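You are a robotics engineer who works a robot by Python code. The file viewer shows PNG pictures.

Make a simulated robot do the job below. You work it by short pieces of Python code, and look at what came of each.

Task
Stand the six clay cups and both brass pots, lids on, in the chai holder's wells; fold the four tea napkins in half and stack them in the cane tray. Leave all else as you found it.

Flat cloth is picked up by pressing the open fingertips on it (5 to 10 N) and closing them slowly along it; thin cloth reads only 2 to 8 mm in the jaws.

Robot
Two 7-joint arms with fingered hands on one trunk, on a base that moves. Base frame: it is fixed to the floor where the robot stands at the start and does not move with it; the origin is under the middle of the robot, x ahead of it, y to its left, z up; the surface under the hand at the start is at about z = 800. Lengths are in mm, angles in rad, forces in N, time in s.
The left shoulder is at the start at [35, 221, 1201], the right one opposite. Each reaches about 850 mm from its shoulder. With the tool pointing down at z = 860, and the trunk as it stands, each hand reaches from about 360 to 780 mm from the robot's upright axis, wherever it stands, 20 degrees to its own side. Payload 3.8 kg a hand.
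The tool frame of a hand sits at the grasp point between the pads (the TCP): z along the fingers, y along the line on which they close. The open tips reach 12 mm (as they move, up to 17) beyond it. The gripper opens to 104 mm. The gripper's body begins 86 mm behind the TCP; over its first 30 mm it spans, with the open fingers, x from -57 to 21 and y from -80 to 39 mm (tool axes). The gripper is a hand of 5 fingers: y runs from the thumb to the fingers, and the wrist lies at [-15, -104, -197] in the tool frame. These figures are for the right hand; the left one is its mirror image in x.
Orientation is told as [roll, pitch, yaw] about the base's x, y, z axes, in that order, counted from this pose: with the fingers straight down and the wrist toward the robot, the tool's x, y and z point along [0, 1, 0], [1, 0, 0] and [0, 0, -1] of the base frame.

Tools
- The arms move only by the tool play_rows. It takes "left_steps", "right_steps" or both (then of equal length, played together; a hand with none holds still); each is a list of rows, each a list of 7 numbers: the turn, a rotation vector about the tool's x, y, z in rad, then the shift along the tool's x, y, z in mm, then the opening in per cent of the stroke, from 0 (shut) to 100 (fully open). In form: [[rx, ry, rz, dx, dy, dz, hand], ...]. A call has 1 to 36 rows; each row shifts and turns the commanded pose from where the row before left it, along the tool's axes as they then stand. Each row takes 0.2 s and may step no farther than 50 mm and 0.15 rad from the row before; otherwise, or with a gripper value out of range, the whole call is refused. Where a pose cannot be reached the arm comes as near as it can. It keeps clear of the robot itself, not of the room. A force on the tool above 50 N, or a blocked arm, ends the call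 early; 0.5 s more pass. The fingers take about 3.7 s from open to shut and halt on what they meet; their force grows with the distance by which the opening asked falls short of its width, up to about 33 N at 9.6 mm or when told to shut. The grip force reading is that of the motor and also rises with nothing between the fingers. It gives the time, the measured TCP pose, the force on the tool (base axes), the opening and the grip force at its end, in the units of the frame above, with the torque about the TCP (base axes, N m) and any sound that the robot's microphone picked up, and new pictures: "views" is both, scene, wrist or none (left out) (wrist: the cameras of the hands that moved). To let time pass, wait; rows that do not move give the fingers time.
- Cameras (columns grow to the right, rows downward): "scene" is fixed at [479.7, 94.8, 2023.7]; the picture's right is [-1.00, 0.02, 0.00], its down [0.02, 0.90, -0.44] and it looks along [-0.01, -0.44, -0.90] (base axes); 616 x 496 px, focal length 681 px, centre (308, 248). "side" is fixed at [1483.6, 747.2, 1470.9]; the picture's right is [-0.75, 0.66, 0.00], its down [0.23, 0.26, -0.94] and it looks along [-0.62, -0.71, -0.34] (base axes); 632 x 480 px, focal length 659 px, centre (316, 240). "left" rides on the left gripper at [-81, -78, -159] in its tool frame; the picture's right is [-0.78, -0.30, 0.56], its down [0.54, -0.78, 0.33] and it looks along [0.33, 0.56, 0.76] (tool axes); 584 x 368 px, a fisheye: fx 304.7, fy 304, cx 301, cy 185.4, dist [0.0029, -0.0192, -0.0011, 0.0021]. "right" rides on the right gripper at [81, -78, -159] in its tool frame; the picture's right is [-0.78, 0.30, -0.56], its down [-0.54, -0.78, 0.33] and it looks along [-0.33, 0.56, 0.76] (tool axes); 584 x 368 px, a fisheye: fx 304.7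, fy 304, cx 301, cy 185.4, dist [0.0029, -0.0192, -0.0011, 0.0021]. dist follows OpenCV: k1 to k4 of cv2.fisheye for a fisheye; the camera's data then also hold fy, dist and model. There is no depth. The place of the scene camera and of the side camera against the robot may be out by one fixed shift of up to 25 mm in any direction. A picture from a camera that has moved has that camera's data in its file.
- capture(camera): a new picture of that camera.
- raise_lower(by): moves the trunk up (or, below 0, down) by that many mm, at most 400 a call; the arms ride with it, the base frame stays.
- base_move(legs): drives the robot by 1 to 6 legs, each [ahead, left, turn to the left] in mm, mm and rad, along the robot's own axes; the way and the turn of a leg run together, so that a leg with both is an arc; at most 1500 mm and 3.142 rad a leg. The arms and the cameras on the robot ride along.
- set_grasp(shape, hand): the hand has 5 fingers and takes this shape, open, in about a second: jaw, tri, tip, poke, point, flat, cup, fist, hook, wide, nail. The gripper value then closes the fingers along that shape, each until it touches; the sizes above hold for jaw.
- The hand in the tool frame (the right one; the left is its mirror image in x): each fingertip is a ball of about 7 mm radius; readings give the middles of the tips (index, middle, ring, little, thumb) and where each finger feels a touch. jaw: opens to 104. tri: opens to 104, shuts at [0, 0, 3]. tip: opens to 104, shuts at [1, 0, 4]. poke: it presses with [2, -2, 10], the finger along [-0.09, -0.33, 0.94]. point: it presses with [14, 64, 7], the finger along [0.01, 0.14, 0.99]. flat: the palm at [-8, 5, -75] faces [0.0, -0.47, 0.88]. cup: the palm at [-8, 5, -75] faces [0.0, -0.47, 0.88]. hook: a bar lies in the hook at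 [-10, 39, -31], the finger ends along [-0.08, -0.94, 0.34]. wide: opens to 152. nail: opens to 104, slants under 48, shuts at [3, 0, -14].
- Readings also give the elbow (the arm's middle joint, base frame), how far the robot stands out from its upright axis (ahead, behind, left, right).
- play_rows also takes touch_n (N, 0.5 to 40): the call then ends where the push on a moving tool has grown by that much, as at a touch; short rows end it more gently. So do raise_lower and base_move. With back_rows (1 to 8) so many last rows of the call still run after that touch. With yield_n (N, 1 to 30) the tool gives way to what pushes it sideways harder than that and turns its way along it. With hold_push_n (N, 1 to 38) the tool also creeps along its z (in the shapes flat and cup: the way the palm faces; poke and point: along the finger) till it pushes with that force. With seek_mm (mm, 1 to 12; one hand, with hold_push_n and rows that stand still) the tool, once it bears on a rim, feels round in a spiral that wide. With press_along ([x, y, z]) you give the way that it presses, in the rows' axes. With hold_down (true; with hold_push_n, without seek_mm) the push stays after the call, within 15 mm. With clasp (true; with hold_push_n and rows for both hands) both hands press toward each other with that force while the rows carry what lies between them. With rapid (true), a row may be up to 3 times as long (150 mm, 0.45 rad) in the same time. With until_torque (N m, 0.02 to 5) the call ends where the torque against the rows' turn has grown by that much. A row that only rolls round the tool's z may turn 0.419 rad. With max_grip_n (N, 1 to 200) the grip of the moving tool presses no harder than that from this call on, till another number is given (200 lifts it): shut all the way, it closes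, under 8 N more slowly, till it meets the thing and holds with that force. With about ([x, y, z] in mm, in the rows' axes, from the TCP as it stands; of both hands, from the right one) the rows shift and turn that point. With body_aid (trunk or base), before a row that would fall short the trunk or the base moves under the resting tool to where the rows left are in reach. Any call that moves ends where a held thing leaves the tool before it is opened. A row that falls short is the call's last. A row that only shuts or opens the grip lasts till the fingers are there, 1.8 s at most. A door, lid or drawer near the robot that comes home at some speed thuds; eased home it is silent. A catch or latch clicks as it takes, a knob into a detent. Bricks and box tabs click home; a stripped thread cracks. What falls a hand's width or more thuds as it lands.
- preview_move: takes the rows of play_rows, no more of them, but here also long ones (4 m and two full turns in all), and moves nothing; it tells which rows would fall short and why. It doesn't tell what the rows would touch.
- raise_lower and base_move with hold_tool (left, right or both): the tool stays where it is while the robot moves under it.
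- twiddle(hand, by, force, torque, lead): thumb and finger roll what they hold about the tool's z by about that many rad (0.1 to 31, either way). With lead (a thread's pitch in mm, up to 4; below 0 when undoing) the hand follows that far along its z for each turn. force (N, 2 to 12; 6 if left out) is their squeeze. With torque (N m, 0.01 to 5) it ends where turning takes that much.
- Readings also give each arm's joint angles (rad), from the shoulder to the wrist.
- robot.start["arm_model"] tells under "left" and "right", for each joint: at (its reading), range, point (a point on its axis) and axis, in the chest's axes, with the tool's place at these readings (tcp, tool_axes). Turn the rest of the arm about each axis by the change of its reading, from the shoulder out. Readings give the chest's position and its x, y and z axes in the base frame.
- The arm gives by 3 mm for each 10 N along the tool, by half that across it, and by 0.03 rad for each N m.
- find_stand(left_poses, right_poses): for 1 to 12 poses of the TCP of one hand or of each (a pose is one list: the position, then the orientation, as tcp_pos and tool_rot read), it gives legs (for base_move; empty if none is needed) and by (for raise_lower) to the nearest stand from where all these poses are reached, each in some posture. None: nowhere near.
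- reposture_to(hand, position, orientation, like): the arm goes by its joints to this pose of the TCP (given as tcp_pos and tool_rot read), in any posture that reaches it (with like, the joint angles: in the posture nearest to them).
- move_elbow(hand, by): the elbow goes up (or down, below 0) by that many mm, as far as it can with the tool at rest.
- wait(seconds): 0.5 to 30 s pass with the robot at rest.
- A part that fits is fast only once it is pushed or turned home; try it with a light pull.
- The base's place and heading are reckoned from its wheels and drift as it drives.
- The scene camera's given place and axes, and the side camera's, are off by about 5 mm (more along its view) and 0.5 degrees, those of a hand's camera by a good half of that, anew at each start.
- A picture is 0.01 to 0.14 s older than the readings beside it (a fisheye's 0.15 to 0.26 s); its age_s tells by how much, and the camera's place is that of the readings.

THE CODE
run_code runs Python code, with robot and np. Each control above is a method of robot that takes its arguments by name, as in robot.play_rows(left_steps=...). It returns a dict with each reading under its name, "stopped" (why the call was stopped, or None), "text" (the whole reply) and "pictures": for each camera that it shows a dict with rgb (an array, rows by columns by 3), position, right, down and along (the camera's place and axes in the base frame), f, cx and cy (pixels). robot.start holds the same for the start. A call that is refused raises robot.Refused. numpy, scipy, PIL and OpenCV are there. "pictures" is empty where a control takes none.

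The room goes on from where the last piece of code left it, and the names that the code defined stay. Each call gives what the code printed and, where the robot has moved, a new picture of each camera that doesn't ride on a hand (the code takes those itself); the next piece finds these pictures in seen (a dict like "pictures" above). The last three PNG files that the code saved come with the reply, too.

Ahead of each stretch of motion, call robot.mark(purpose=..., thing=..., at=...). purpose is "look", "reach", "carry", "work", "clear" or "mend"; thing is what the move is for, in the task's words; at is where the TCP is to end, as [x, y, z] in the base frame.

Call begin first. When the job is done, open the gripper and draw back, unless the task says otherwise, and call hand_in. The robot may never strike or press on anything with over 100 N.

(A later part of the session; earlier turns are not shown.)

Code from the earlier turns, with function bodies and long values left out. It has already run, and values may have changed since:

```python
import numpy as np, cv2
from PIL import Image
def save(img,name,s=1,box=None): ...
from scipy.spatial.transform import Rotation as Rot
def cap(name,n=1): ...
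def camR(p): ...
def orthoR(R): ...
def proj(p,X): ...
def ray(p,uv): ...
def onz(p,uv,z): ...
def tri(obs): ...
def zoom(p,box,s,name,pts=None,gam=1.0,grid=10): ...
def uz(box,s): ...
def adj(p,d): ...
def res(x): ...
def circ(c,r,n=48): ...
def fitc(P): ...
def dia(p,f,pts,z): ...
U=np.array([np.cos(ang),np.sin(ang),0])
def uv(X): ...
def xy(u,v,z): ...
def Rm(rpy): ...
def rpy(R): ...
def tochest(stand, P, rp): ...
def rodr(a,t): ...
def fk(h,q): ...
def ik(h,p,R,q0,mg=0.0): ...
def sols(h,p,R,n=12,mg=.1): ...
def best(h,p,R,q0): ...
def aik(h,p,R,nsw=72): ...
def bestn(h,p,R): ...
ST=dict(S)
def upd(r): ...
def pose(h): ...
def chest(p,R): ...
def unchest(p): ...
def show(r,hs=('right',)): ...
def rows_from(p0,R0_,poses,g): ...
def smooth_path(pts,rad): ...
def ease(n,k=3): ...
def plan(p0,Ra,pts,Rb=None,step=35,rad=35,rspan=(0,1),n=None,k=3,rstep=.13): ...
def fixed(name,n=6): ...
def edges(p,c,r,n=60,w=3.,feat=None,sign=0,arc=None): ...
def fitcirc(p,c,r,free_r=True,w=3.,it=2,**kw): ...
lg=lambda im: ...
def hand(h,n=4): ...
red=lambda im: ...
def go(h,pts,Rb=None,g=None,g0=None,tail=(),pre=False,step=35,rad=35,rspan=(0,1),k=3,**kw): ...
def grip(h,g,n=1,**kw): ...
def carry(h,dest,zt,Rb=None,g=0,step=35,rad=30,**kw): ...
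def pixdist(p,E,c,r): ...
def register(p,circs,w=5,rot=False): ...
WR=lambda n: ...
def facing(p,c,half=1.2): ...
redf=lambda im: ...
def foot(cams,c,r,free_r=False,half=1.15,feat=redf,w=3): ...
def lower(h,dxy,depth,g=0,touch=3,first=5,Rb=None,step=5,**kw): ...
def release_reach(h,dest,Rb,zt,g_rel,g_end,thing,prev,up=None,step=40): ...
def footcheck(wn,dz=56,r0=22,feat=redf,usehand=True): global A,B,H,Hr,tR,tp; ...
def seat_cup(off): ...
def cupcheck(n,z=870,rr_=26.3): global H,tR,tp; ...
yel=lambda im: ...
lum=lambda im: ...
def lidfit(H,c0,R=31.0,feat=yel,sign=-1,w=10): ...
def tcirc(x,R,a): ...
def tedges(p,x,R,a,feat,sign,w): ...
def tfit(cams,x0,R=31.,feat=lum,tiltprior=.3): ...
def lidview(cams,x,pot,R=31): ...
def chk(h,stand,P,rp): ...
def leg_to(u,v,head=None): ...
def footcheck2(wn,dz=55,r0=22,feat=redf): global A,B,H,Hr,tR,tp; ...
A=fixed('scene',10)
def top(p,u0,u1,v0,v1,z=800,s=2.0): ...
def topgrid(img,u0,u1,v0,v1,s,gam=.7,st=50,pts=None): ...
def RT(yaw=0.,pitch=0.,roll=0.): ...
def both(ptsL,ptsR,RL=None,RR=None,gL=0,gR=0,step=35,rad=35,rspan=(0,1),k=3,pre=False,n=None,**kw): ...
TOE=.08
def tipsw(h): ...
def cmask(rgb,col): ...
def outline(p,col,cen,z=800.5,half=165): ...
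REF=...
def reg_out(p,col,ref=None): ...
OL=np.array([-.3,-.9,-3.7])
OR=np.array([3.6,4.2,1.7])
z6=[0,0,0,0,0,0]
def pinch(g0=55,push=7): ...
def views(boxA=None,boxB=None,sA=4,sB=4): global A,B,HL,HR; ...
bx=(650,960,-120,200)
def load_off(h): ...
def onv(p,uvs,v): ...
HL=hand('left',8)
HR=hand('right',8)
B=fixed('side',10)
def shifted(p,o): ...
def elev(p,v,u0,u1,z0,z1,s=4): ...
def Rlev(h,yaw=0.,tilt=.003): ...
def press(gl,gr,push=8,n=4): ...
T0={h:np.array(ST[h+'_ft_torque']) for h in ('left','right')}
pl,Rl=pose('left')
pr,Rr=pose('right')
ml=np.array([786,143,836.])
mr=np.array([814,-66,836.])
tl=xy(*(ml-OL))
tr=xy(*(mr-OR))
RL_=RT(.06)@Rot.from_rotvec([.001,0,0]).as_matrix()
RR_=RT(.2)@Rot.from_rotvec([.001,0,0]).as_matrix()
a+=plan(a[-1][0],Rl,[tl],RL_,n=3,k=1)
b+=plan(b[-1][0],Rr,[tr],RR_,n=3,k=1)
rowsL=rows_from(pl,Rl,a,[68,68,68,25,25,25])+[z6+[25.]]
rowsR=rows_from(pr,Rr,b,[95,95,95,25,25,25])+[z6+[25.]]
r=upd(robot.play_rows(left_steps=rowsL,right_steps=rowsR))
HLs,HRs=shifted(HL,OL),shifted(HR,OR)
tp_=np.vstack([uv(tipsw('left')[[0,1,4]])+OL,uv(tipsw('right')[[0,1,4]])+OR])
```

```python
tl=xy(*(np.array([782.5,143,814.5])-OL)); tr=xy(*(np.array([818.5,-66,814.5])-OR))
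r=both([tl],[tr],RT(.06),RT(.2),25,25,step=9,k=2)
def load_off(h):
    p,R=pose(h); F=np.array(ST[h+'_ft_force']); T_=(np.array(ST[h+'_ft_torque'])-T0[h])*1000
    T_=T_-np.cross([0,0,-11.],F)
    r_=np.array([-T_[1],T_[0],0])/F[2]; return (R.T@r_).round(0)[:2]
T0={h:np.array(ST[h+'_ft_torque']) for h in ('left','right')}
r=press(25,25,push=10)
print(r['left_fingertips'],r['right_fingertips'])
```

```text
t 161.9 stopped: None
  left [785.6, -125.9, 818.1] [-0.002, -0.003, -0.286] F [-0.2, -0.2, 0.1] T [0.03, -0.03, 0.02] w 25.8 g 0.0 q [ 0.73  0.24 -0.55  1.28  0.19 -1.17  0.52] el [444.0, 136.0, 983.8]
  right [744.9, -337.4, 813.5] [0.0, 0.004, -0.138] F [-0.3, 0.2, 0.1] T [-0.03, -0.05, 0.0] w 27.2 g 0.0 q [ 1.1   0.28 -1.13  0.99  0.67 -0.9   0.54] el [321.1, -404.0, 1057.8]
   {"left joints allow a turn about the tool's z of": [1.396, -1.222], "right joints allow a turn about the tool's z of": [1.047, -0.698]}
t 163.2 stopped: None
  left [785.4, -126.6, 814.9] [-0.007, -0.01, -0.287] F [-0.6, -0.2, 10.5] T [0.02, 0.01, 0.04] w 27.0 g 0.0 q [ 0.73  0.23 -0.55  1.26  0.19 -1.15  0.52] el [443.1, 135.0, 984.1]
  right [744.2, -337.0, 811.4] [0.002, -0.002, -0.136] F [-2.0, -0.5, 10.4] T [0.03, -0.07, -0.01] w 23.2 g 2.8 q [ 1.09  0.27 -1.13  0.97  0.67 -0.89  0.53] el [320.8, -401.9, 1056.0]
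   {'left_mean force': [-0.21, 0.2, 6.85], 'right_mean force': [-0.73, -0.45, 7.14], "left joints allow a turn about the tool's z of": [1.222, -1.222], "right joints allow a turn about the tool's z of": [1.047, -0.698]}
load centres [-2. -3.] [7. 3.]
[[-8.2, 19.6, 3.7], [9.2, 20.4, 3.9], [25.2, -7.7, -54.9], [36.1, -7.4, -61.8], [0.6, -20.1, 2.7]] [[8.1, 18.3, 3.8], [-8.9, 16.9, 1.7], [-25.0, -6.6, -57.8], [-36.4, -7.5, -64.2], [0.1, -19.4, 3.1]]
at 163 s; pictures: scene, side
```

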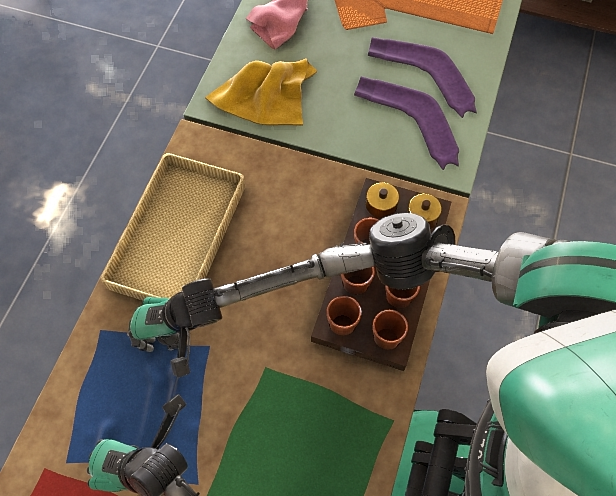

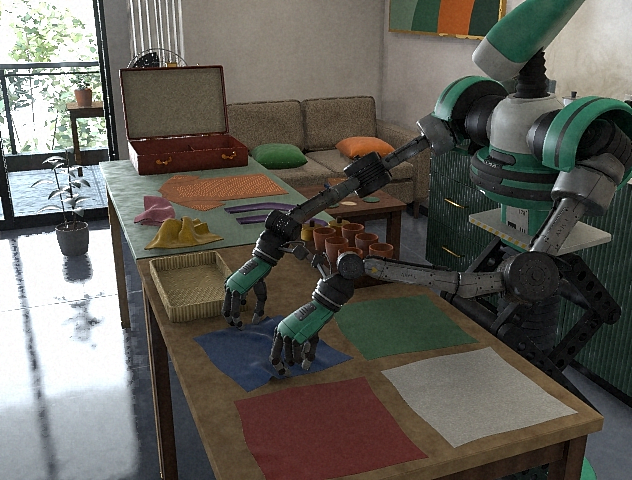

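```python
robot.mark(purpose='work',thing='blue tea napkin',at=pose('right')[0].tolist())
rows=[z6+[0.]]*2
r=upd(robot.play_rows(left_steps=rows,right_steps=rows,hold_push_n=9)); show(r,('left','right'))
print(r['left_fingertips'],r['right_fingertips'])
def pinchviews(bx):
    global HLs,HRs
    views(None,None)
    HLs,HRs=shifted(HL,OL),shifted(HR,OR)
    Image.fromarray(np.vstack([np.hstack([topgrid(top(p_,*bx,z=800,s=2),*bx,2) for p_ in pp]) for pp in ((HLs,HRs),(A,B))])).save('c.png')
pinchviews(bx)
```

```text
t 164.5 stopped: stopped in row 1 (right hand): the held thing left the tool; the commanded pose is now the measured one
  left [785.8, -126.5, 815.6] [-0.004, -0.004, -0.286] F [-0.7, -0.7, 2.7] T [0.08, 0.02, 0.05] w 13.8 g 3.2 q [ 0.73  0.23 -0.55  1.27  0.19 -1.16  0.52] el [444.0, 135.0, 983.8]
  right [744.9, -337.5, 810.7] [0.0, -0.002, -0.138] F [-1.7, -1.9, 5.7] T [0.01, -0.07, 0.0] w 0.0 g 0.0 q [ 1.09  0.28 -1.13  0.98  0.66 -0.89  0.54] el [320.1, -403.0, 1055.9]
   {"left joints allow a turn about the tool's z of": [1.396, -1.222], "right joints allow a turn about the tool's z of": [1.047, -0.698], 'stopped in row 1 (right hand)': 'the held thing left the tool; the commanded pose is now the measured one'}
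[[-9.6, 19.3, 3.7], [8.5, 2.9, 4.2], [25.2, -7.7, -54.9], [36.1, -7.4, -61.8], [0.6, -19.7, 4.2]] [[7.4, 4.7, 2.6], [-9.2, 4.1, 2.7], [-25.9, -7.1, -55.5], [-35.8, -9.2, -62.0], [0.2, -3.9, 1.8]]
at 165 s; pictures: scene, side, a.png, c.png
```

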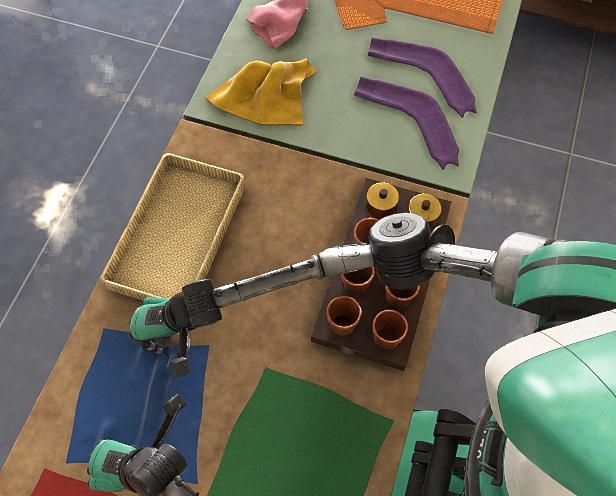

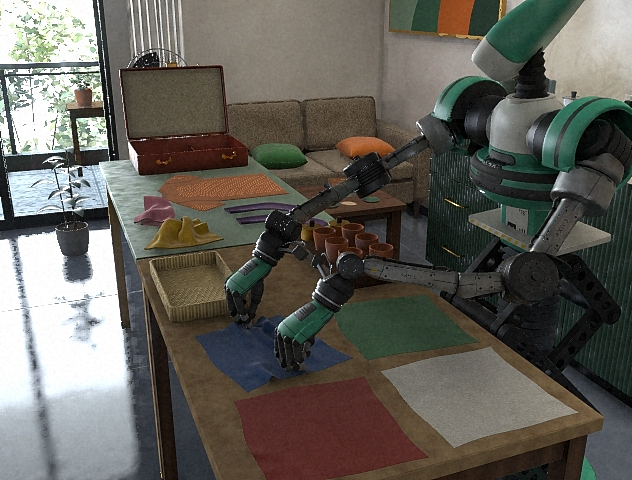

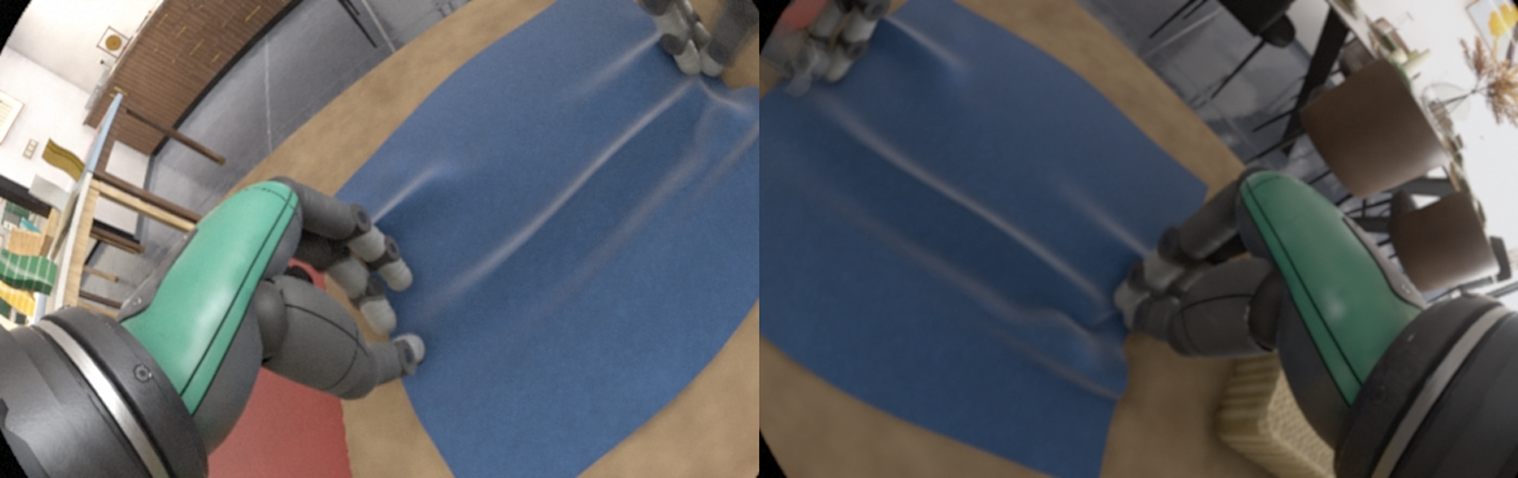

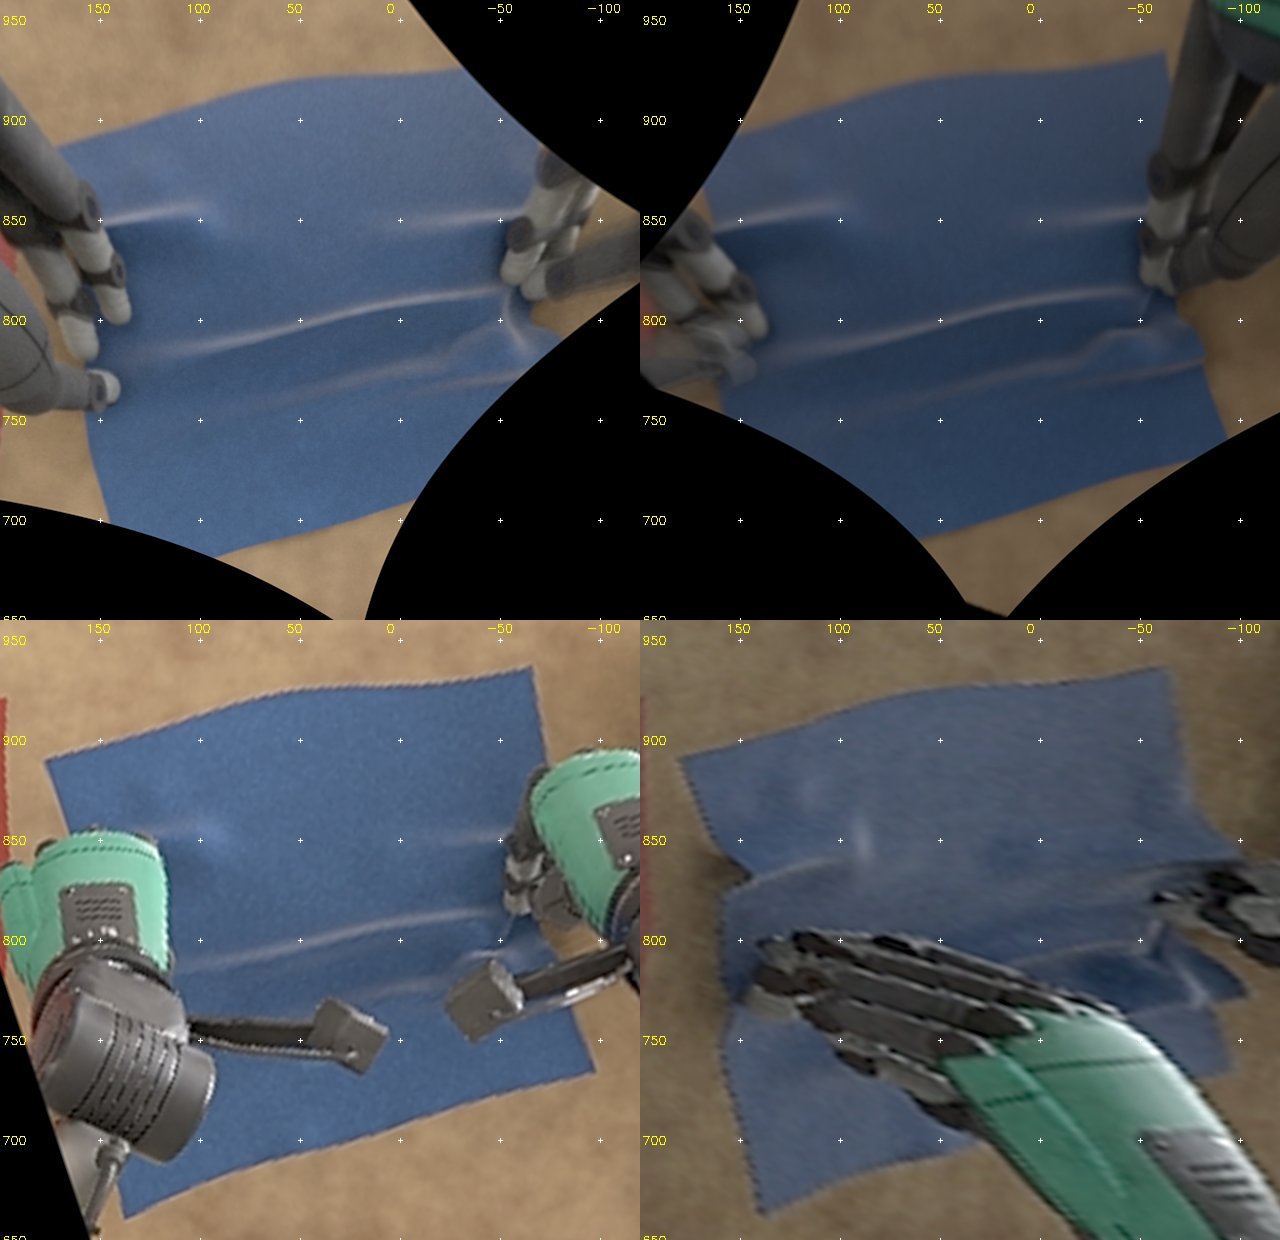

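```python
r=upd(robot.wait(seconds=0.5)); show(r,('left','right')); print(r['left_fingertips'],r['right_fingertips'])
HR=hand('right',6); zoom(HR,(200,170,380,330),6,'a.png',gam=.6)
HL=hand('left',6); zoom(HL,(240,160,420,330),6,'b.png',gam=.6)
Image.fromarray(np.hstack([cv2.resize((255*(HR['rgb'][0:130,0:150]/255.)**.6).astype(np.uint8),None,fx=4.5,fy=4.5,interpolation=cv2.INTER_CUBIC),cv2.resize((255*(HL['rgb'][0:130,434:584]/255.)**.6).astype(np.uint8),None,fx=4.5,fy=4.5,interpolation=cv2.INTER_CUBIC)])).save('c.png')
```

```text
t 165.8 stopped: None
  left [786.5, -125.4, 815.9] [-0.004, -0.007, -0.284] F [0.8, 1.1, 2.1] T [-0.07, -0.12, 0.03] w 0.0 g 1.1 q [ 0.73  0.23 -0.55  1.27  0.19 -1.16  0.52] el [443.9, 136.0, 984.0]
  right [745.3, -336.6, 810.0] [0.0, -0.002, -0.138] F [-2.2, -0.7, 5.7] T [-0.06, -0.02, -0.02] w 0.0 g 32.6 q [ 1.09  0.27 -1.13  0.97  0.66 -0.89  0.54] el [321.0, -402.0, 1056.0]
   {'left_mean force': [0.48, 1.15, 2.29], 'right_mean force': [-2.21, -0.78, 5.41]}
[[-9.5, 8.3, 5.1], [9.0, -2.4, 3.2], [25.2, -7.7, -54.9], [36.1, -7.4, -61.8], [-1.8, -1.8, 3.0]] [[8.8, 0.2, 2.9], [-9.4, -0.7, 2.5], [-25.6, -6.9, -63.6], [-35.8, -6.6, -68.1], [0.3, 2.0, 2.2]]
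at 168 s; pictures: scene, side, a.png, b.png, c.png
```

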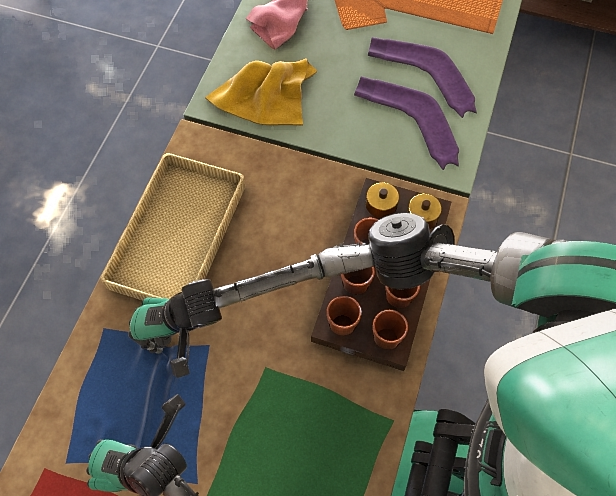

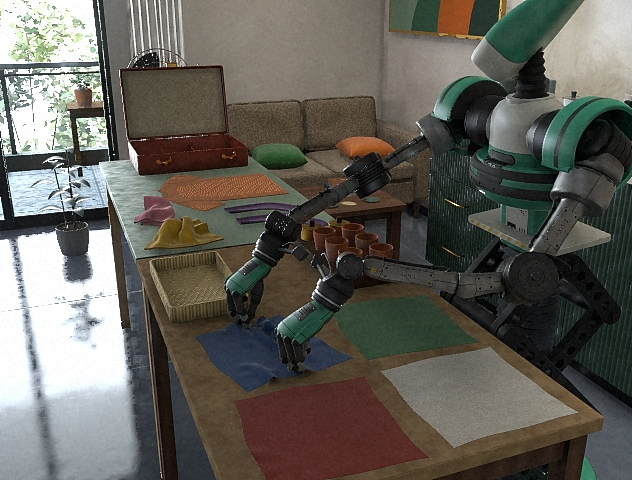

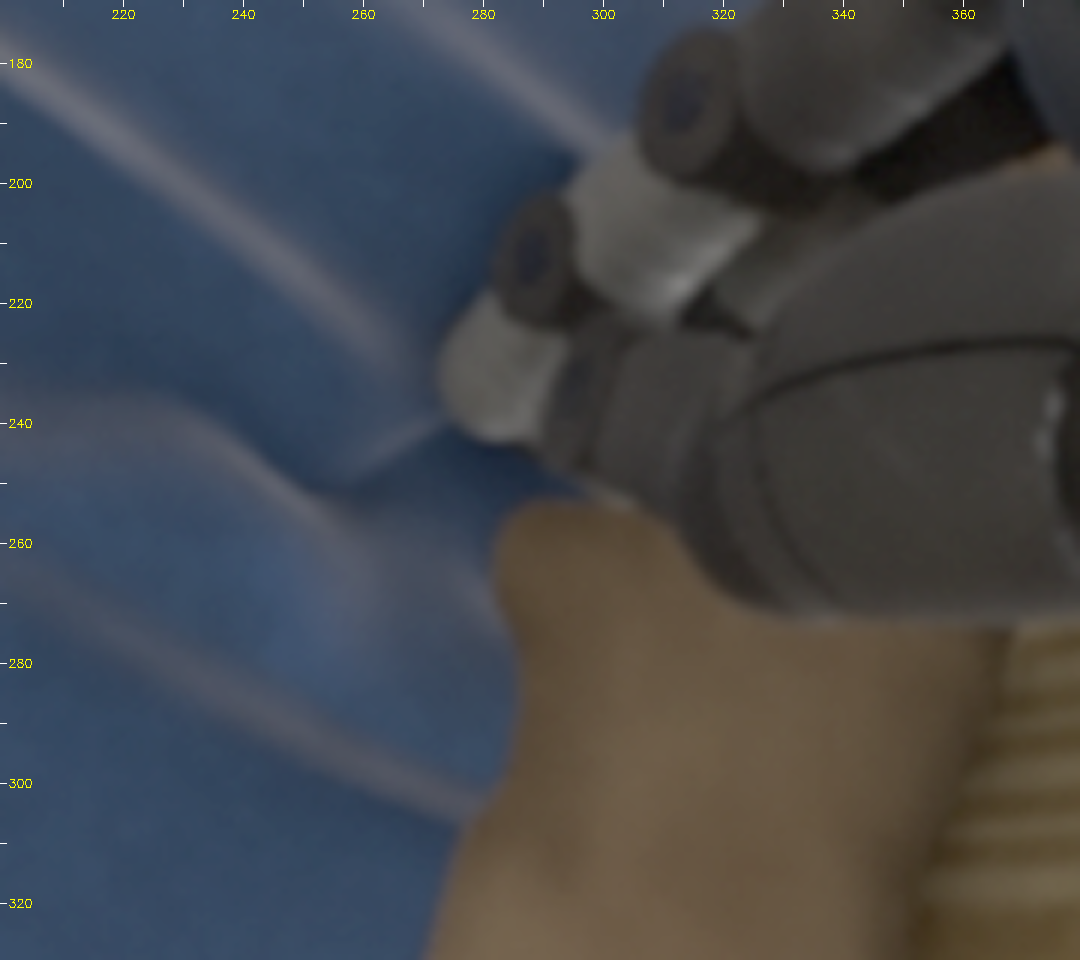

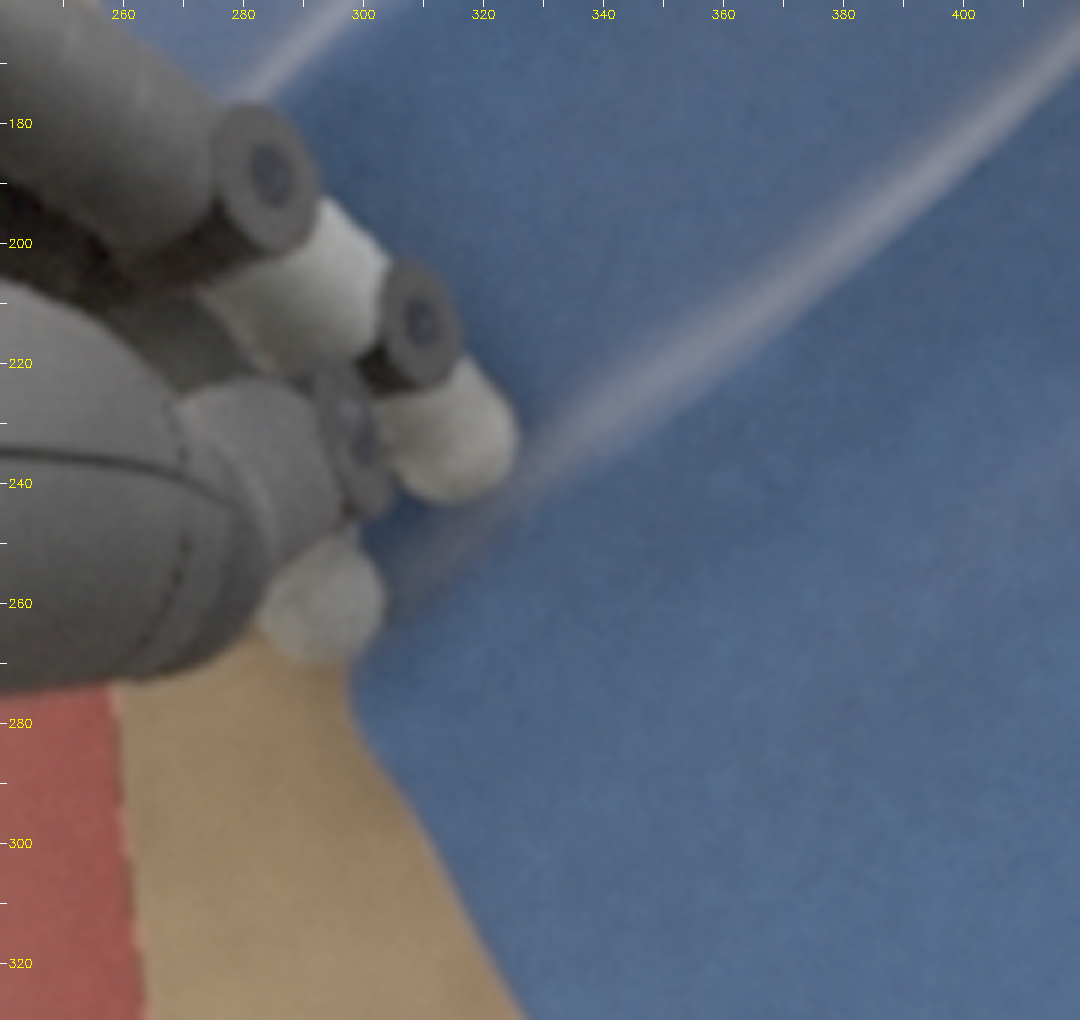

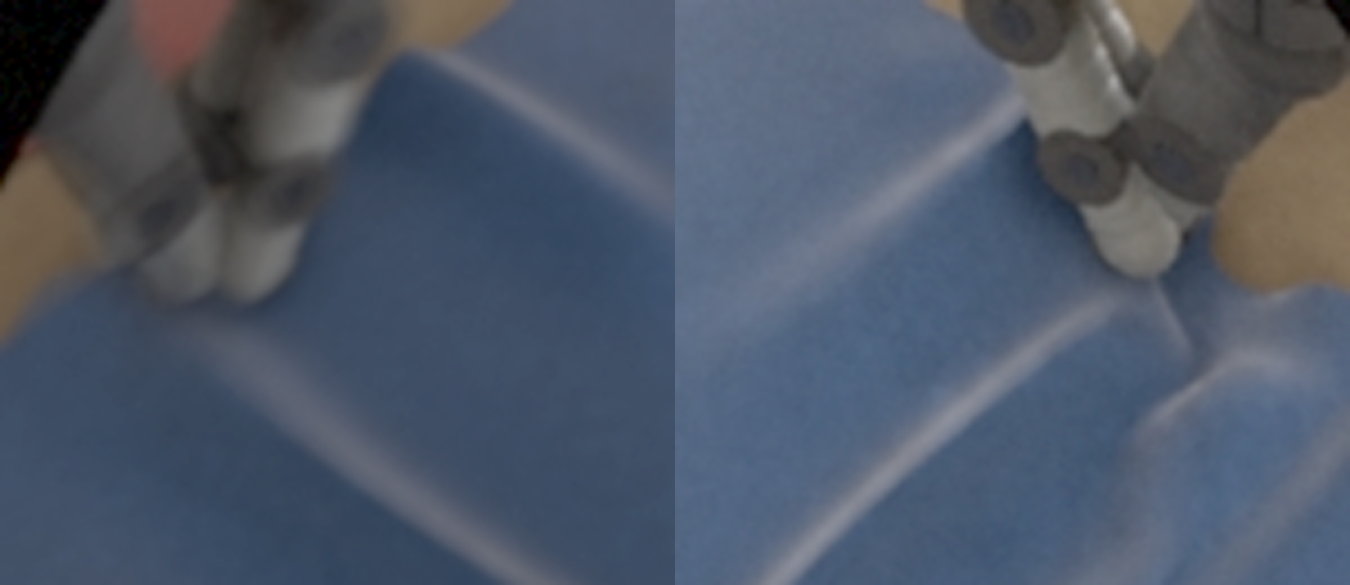

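```python
robot.mark(purpose='work',thing='blue tea napkin',at=(pose('right')[0]+[0,0,40]).tolist())
pl,Rl=pose('left'); pr,Rr=pose('right')
r=both([pl+[0,0,40]],[pr+[0,0,40]],None,None,0,0,step=10,k=2); print(r['left_fingertips'],r['right_fingertips'])
views(None,(180,270,380,410),4,6)
```

```text
t 169.5 stopped: None
  left [786.4, -126.3, 853.3] [-0.002, -0.003, -0.286] F [-0.4, -0.2, 0.1] T [0.02, -0.05, 0.02] w 0.0 g 2.7 q [ 0.76  0.24 -0.53  1.34  0.21 -1.26  0.51] el [449.9, 135.9, 991.0]
  right [745.5, -337.4, 847.2] [0.002, 0.0, -0.138] F [-0.4, 0.0, -0.3] T [-0.01, -0.07, -0.01] w 0.0 g 2.8 q [ 1.12  0.31 -1.1   1.07  0.68 -0.98  0.55] el [320.0, -412.9, 1066.0]
   {"left joints allow a turn about the tool's z of": [1.396, -1.396], "right joints allow a turn about the tool's z of": [1.047, -0.873]}
[[-11.3, 4.0, 4.8], [10.0, -4.4, -0.7], [24.4, -4.5, -65.0], [36.1, -6.4, -68.5], [-2.0, 4.5, -0.8]] [[10.8, 2.1, 3.8], [-9.7, 1.9, 3.4], [-23.9, -5.3, -65.3], [-36.8, -5.7, -70.5], [0.5, -0.4, 1.1]]
at 170 s; pictures: scene, side, a.png, b.png
```

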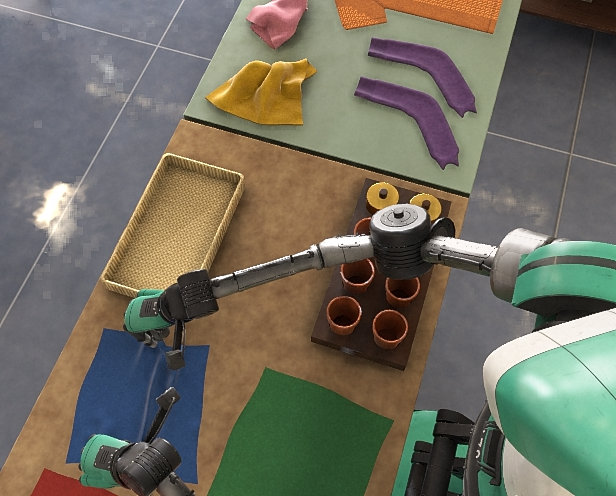

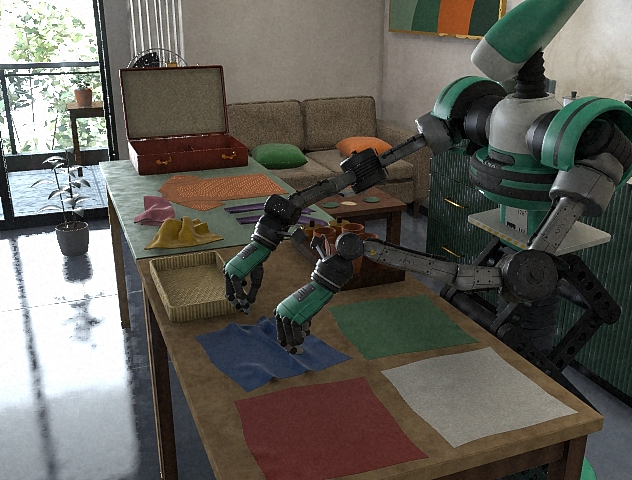

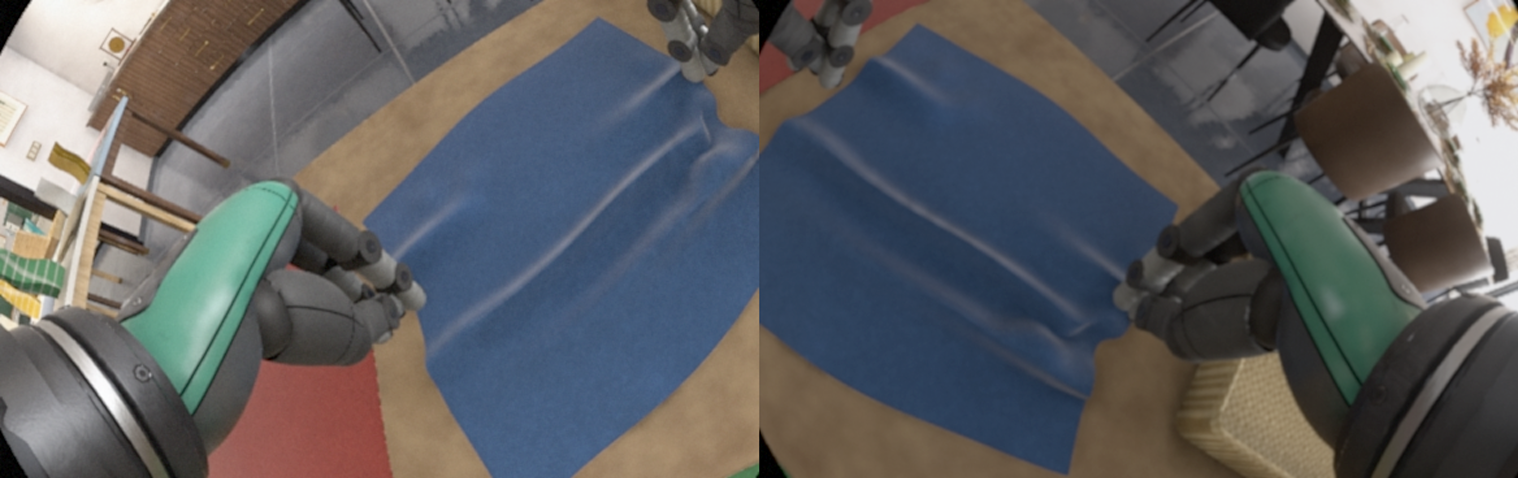

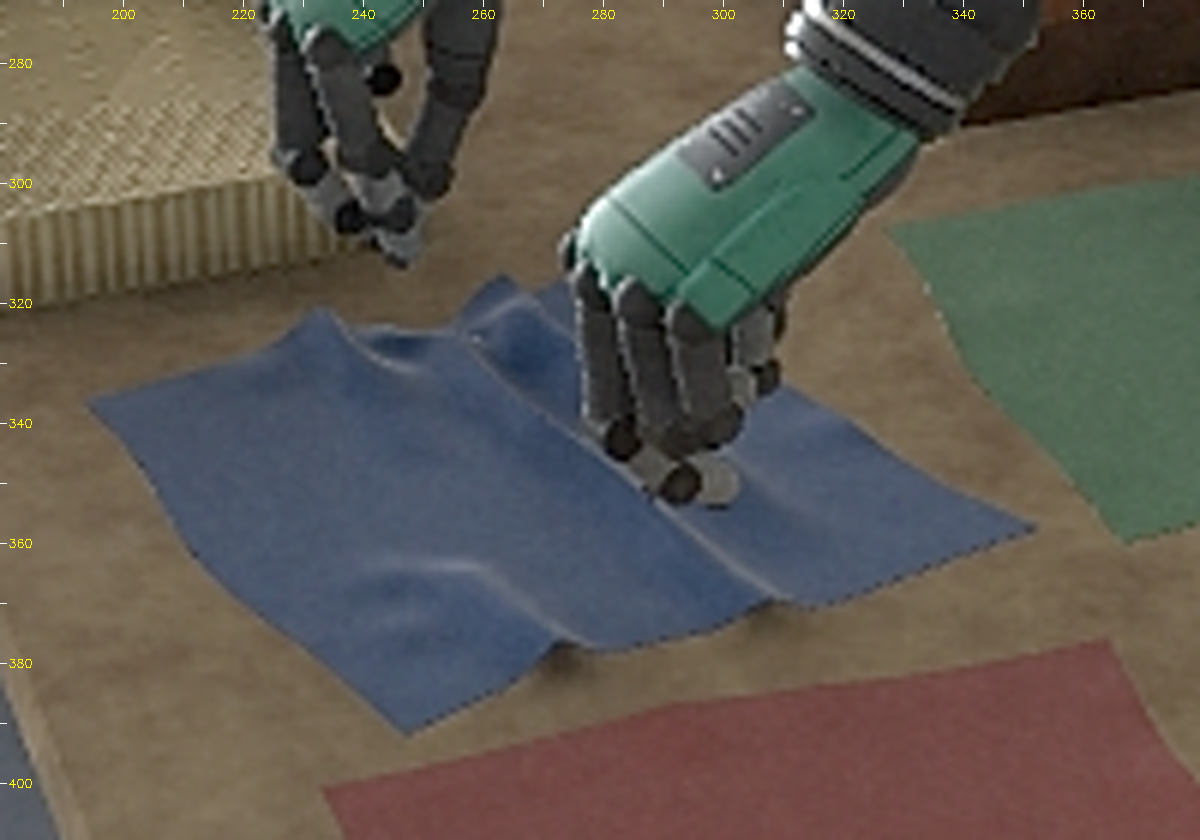

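```python
pinchviews(bx)
robot.mark(purpose='mend',thing='blue tea napkin',at=pose('right')[0].tolist())
r=upd(robot.set_grasp(shape='tip',hand='right')); r=upd(robot.set_grasp(shape='tip',hand='left')); show(r,('left','right'))
print(r['left_fingertips'],r['right_fingertips'])
```

```text
t 171.6 stopped: None
  left [786.3, -126.3, 853.0] [-0.002, -0.002, -0.286] F [-0.6, -0.1, -0.2] T [0.0, -0.11, 0.02] w 102.0 g 0.0 q [ 0.76  0.24 -0.53  1.34  0.21 -1.26  0.51] el [449.9, 135.9, 991.0]
  right [745.5, -337.3, 847.0] [0.002, 0.0, -0.138] F [-0.2, 0.0, -0.3] T [0.0, -0.03, -0.01] w 99.0 g 0.1 q [ 1.12  0.31 -1.1   1.07  0.68 -0.98  0.55] el [320.2, -413.1, 1065.1]
[[-7.0, 55.5, 2.7], [11.0, -3.5, -46.5], [24.4, -7.1, -56.7], [36.1, -7.8, -61.3], [2.9, -60.8, 1.1]] [[0.0, 59.8, 1.9], [-8.7, -4.4, -46.9], [-24.9, -6.5, -55.3], [-35.8, -7.8, -62.8], [-0.2, -58.8, 2.4]]
at 172 s; pictures: scene, side, a.png, c.png
```

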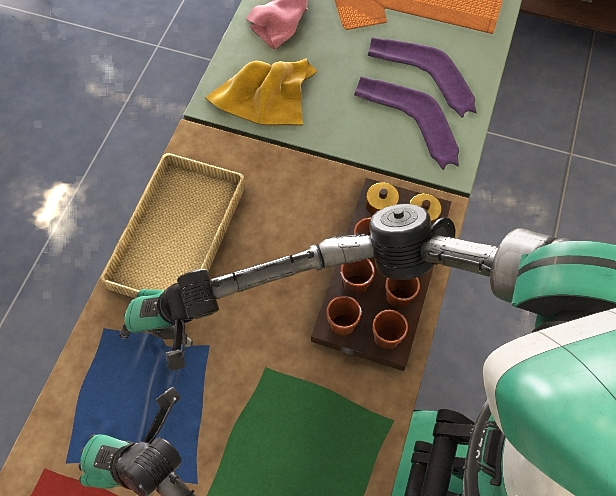

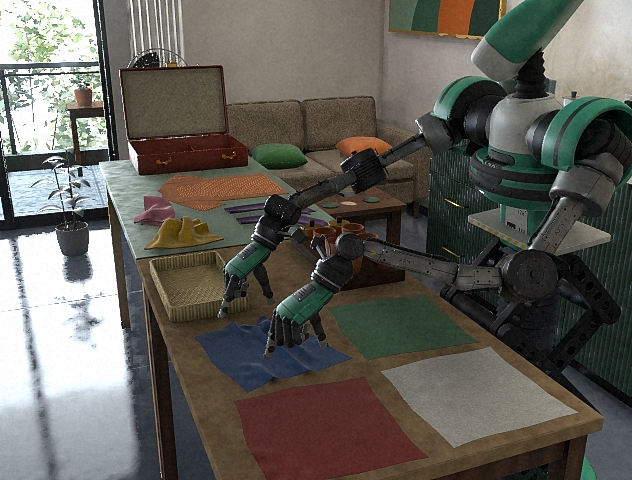

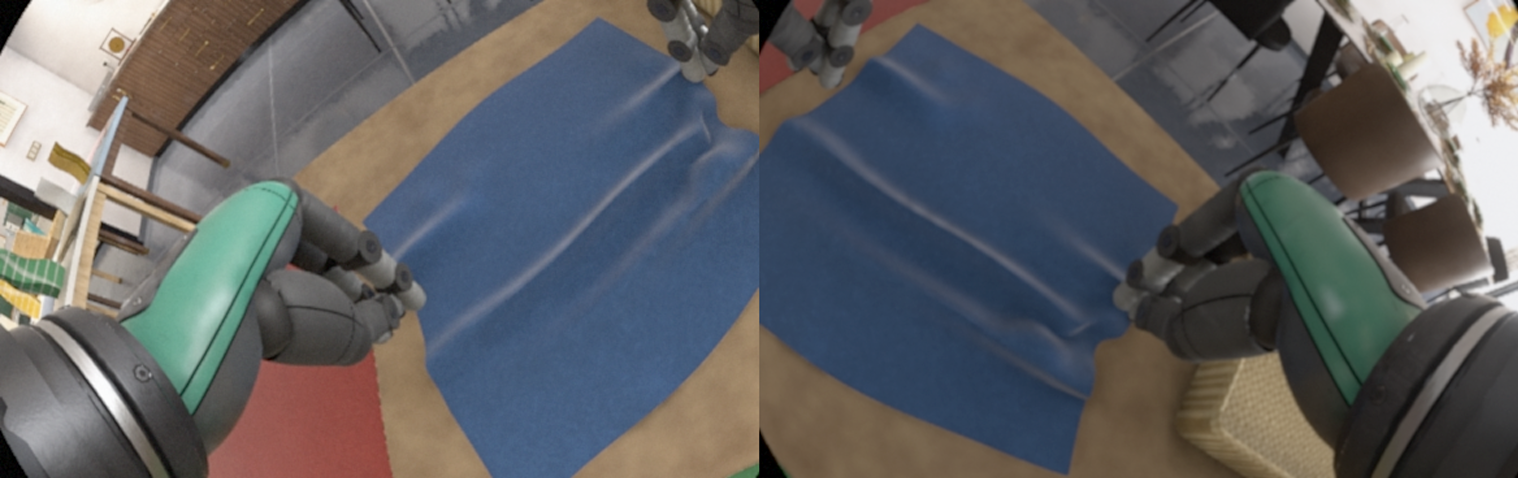

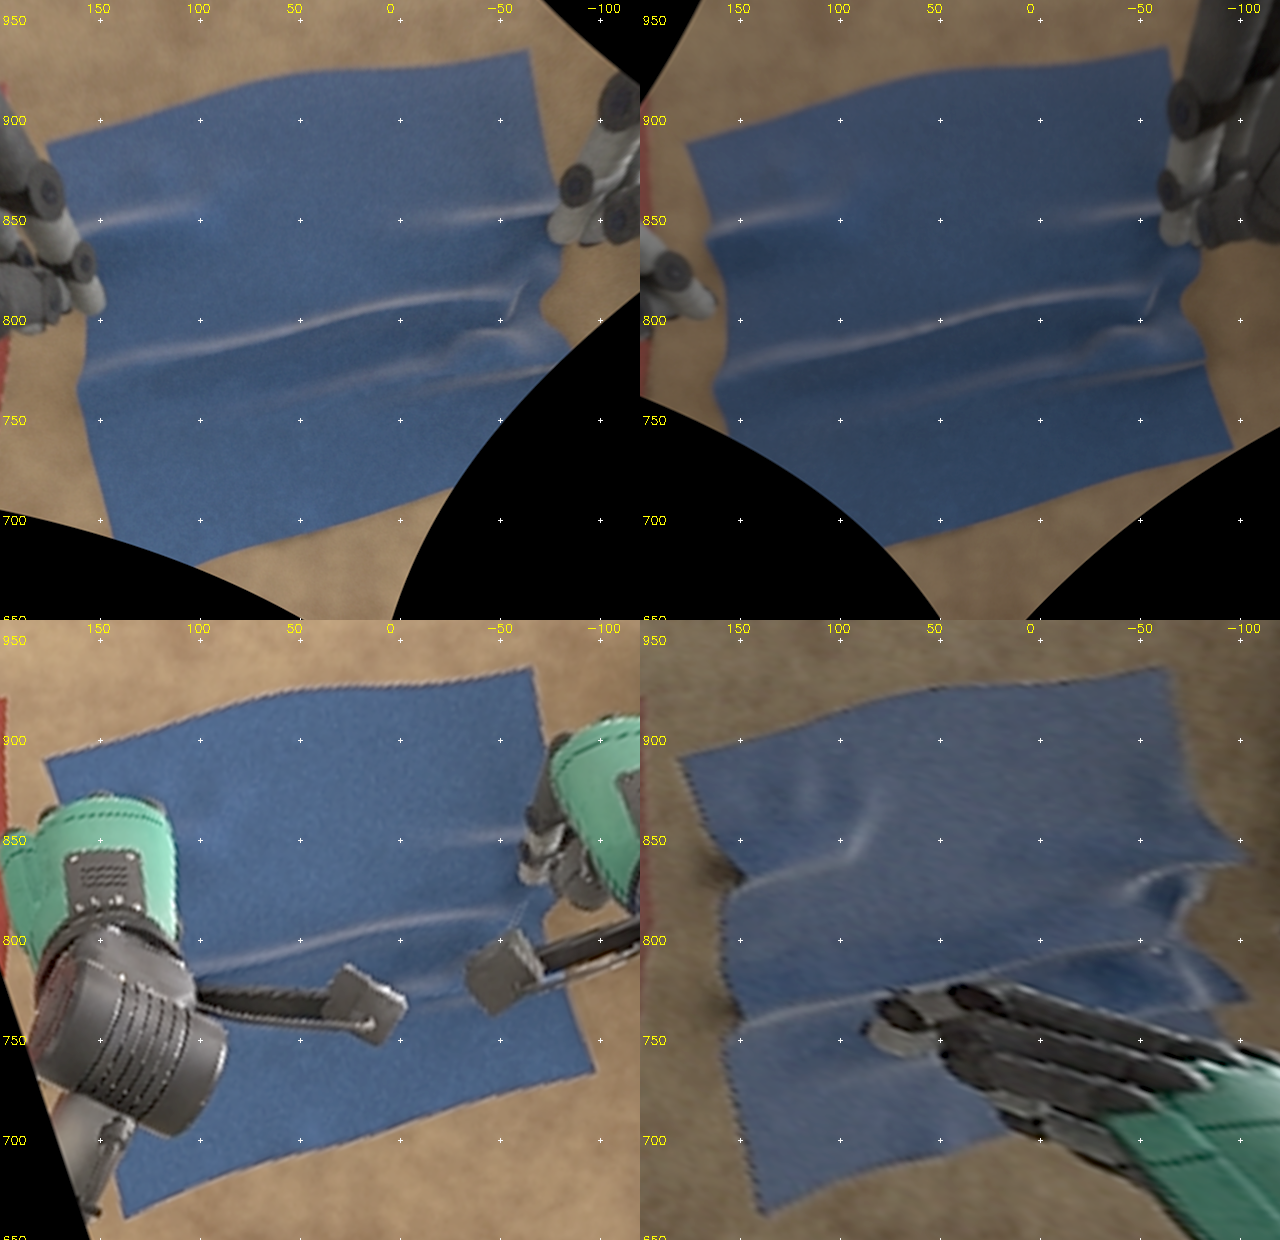

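```python
tl=xy(*(np.array([684,122,814.5])-OL)); tr=xy(*(np.array([750,-70,814.5])-OR))
robot.mark(purpose='mend',thing='blue tea napkin',at=(tr-80*U).tolist())
r=both([tl+[0,0,30],tl+[0,0,18]],[tr+[0,0,30],tr+[0,0,18]],RT(-.15),RT(.15),10,10,step=12,k=2,rad=12)
print(r['left_fingertips'],r['right_fingertips'])
if max(r['left_gripper_width'],r['right_gripper_width'])>16: r=upd(robot.play_rows(left_steps=[z6+[10.]],right_steps=[z6+[10.]]))
r=both([tl],[tr],RT(-.15),RT(.15),10,10,step=9,k=2)
T0={h:np.array(ST[h+'_ft_torque']) for h in ('left','right')}
print(r['left_fingertips'],r['right_fingertips'])
views(None,(180,270,380,410),4,6)
```

```text
t 174.3 stopped: None
  left [686.1, -112.7, 836.2] [-0.005, 0.002, -0.489] F [-0.1, 0.1, -0.3] T [-0.02, -0.03, 0.01] w 9.8 g 0.0 q [ 0.48  0.39 -0.54  1.76  0.29 -1.3   0.44] el [399.0, 198.0, 954.8]
  right [679.0, -318.7, 830.7] [0.002, 0.0, -0.19] F [-0.3, 0.2, -0.1] T [-0.04, -0.05, -0.01] w 9.2 g 0.0 q [ 0.99  0.49 -1.13  1.45  0.54 -1.09  0.79] el [273.0, -448.0, 1042.1]
   {"left joints allow a turn about the tool's z of": [2.269, -1.92], "right joints allow a turn about the tool's z of": [1.571, -1.571]}
[[-0.5, 10.7, 2.8], [8.9, -4.0, -46.9], [25.0, -7.4, -55.4], [37.2, -8.8, -62.3], [-0.1, -13.2, 2.8]] [[0.3, 11.2, 4.1], [-8.7, -4.4, -46.9], [-24.9, -6.5, -55.3], [-37.9, -7.8, -61.7], [0.3, -13.3, 3.3]]
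t 175.5 stopped: None
  left [686.3, -112.8, 818.6] [-0.002, -0.005, -0.489] F [-0.4, -0.5, 0.4] T [0.08, -0.02, 0.04] w 11.0 g 0.0 q [ 0.46  0.39 -0.55  1.74  0.26 -1.25  0.44] el [393.9, 199.1, 952.0]
  right [678.9, -319.8, 812.9] [0.002, 0.0, -0.19] F [-0.2, 0.2, 0.1] T [-0.04, -0.03, 0.0] w 9.2 g 0.0 q [ 0.97  0.48 -1.13  1.41  0.52 -1.05  0.8 ] el [271.9, -444.0, 1036.1]
   {"left joints allow a turn about the tool's z of": [2.269, -2.443], "right joints allow a turn about the tool's z of": [1.571, -1.571]}
[[-1.7, 12.3, 3.9], [8.9, -4.0, -46.9], [25.0, -7.4, -55.4], [37.2, -8.8, -62.3], [-0.1, -13.2, 2.8]] [[0.3, 11.2, 4.1], [-8.7, -4.4, -46.9], [-24.9, -6.5, -55.3], [-37.9, -7.8, -61.7], [0.3, -13.3, 3.3]]
at 175 s; pictures: scene, side, a.png, b.png
```

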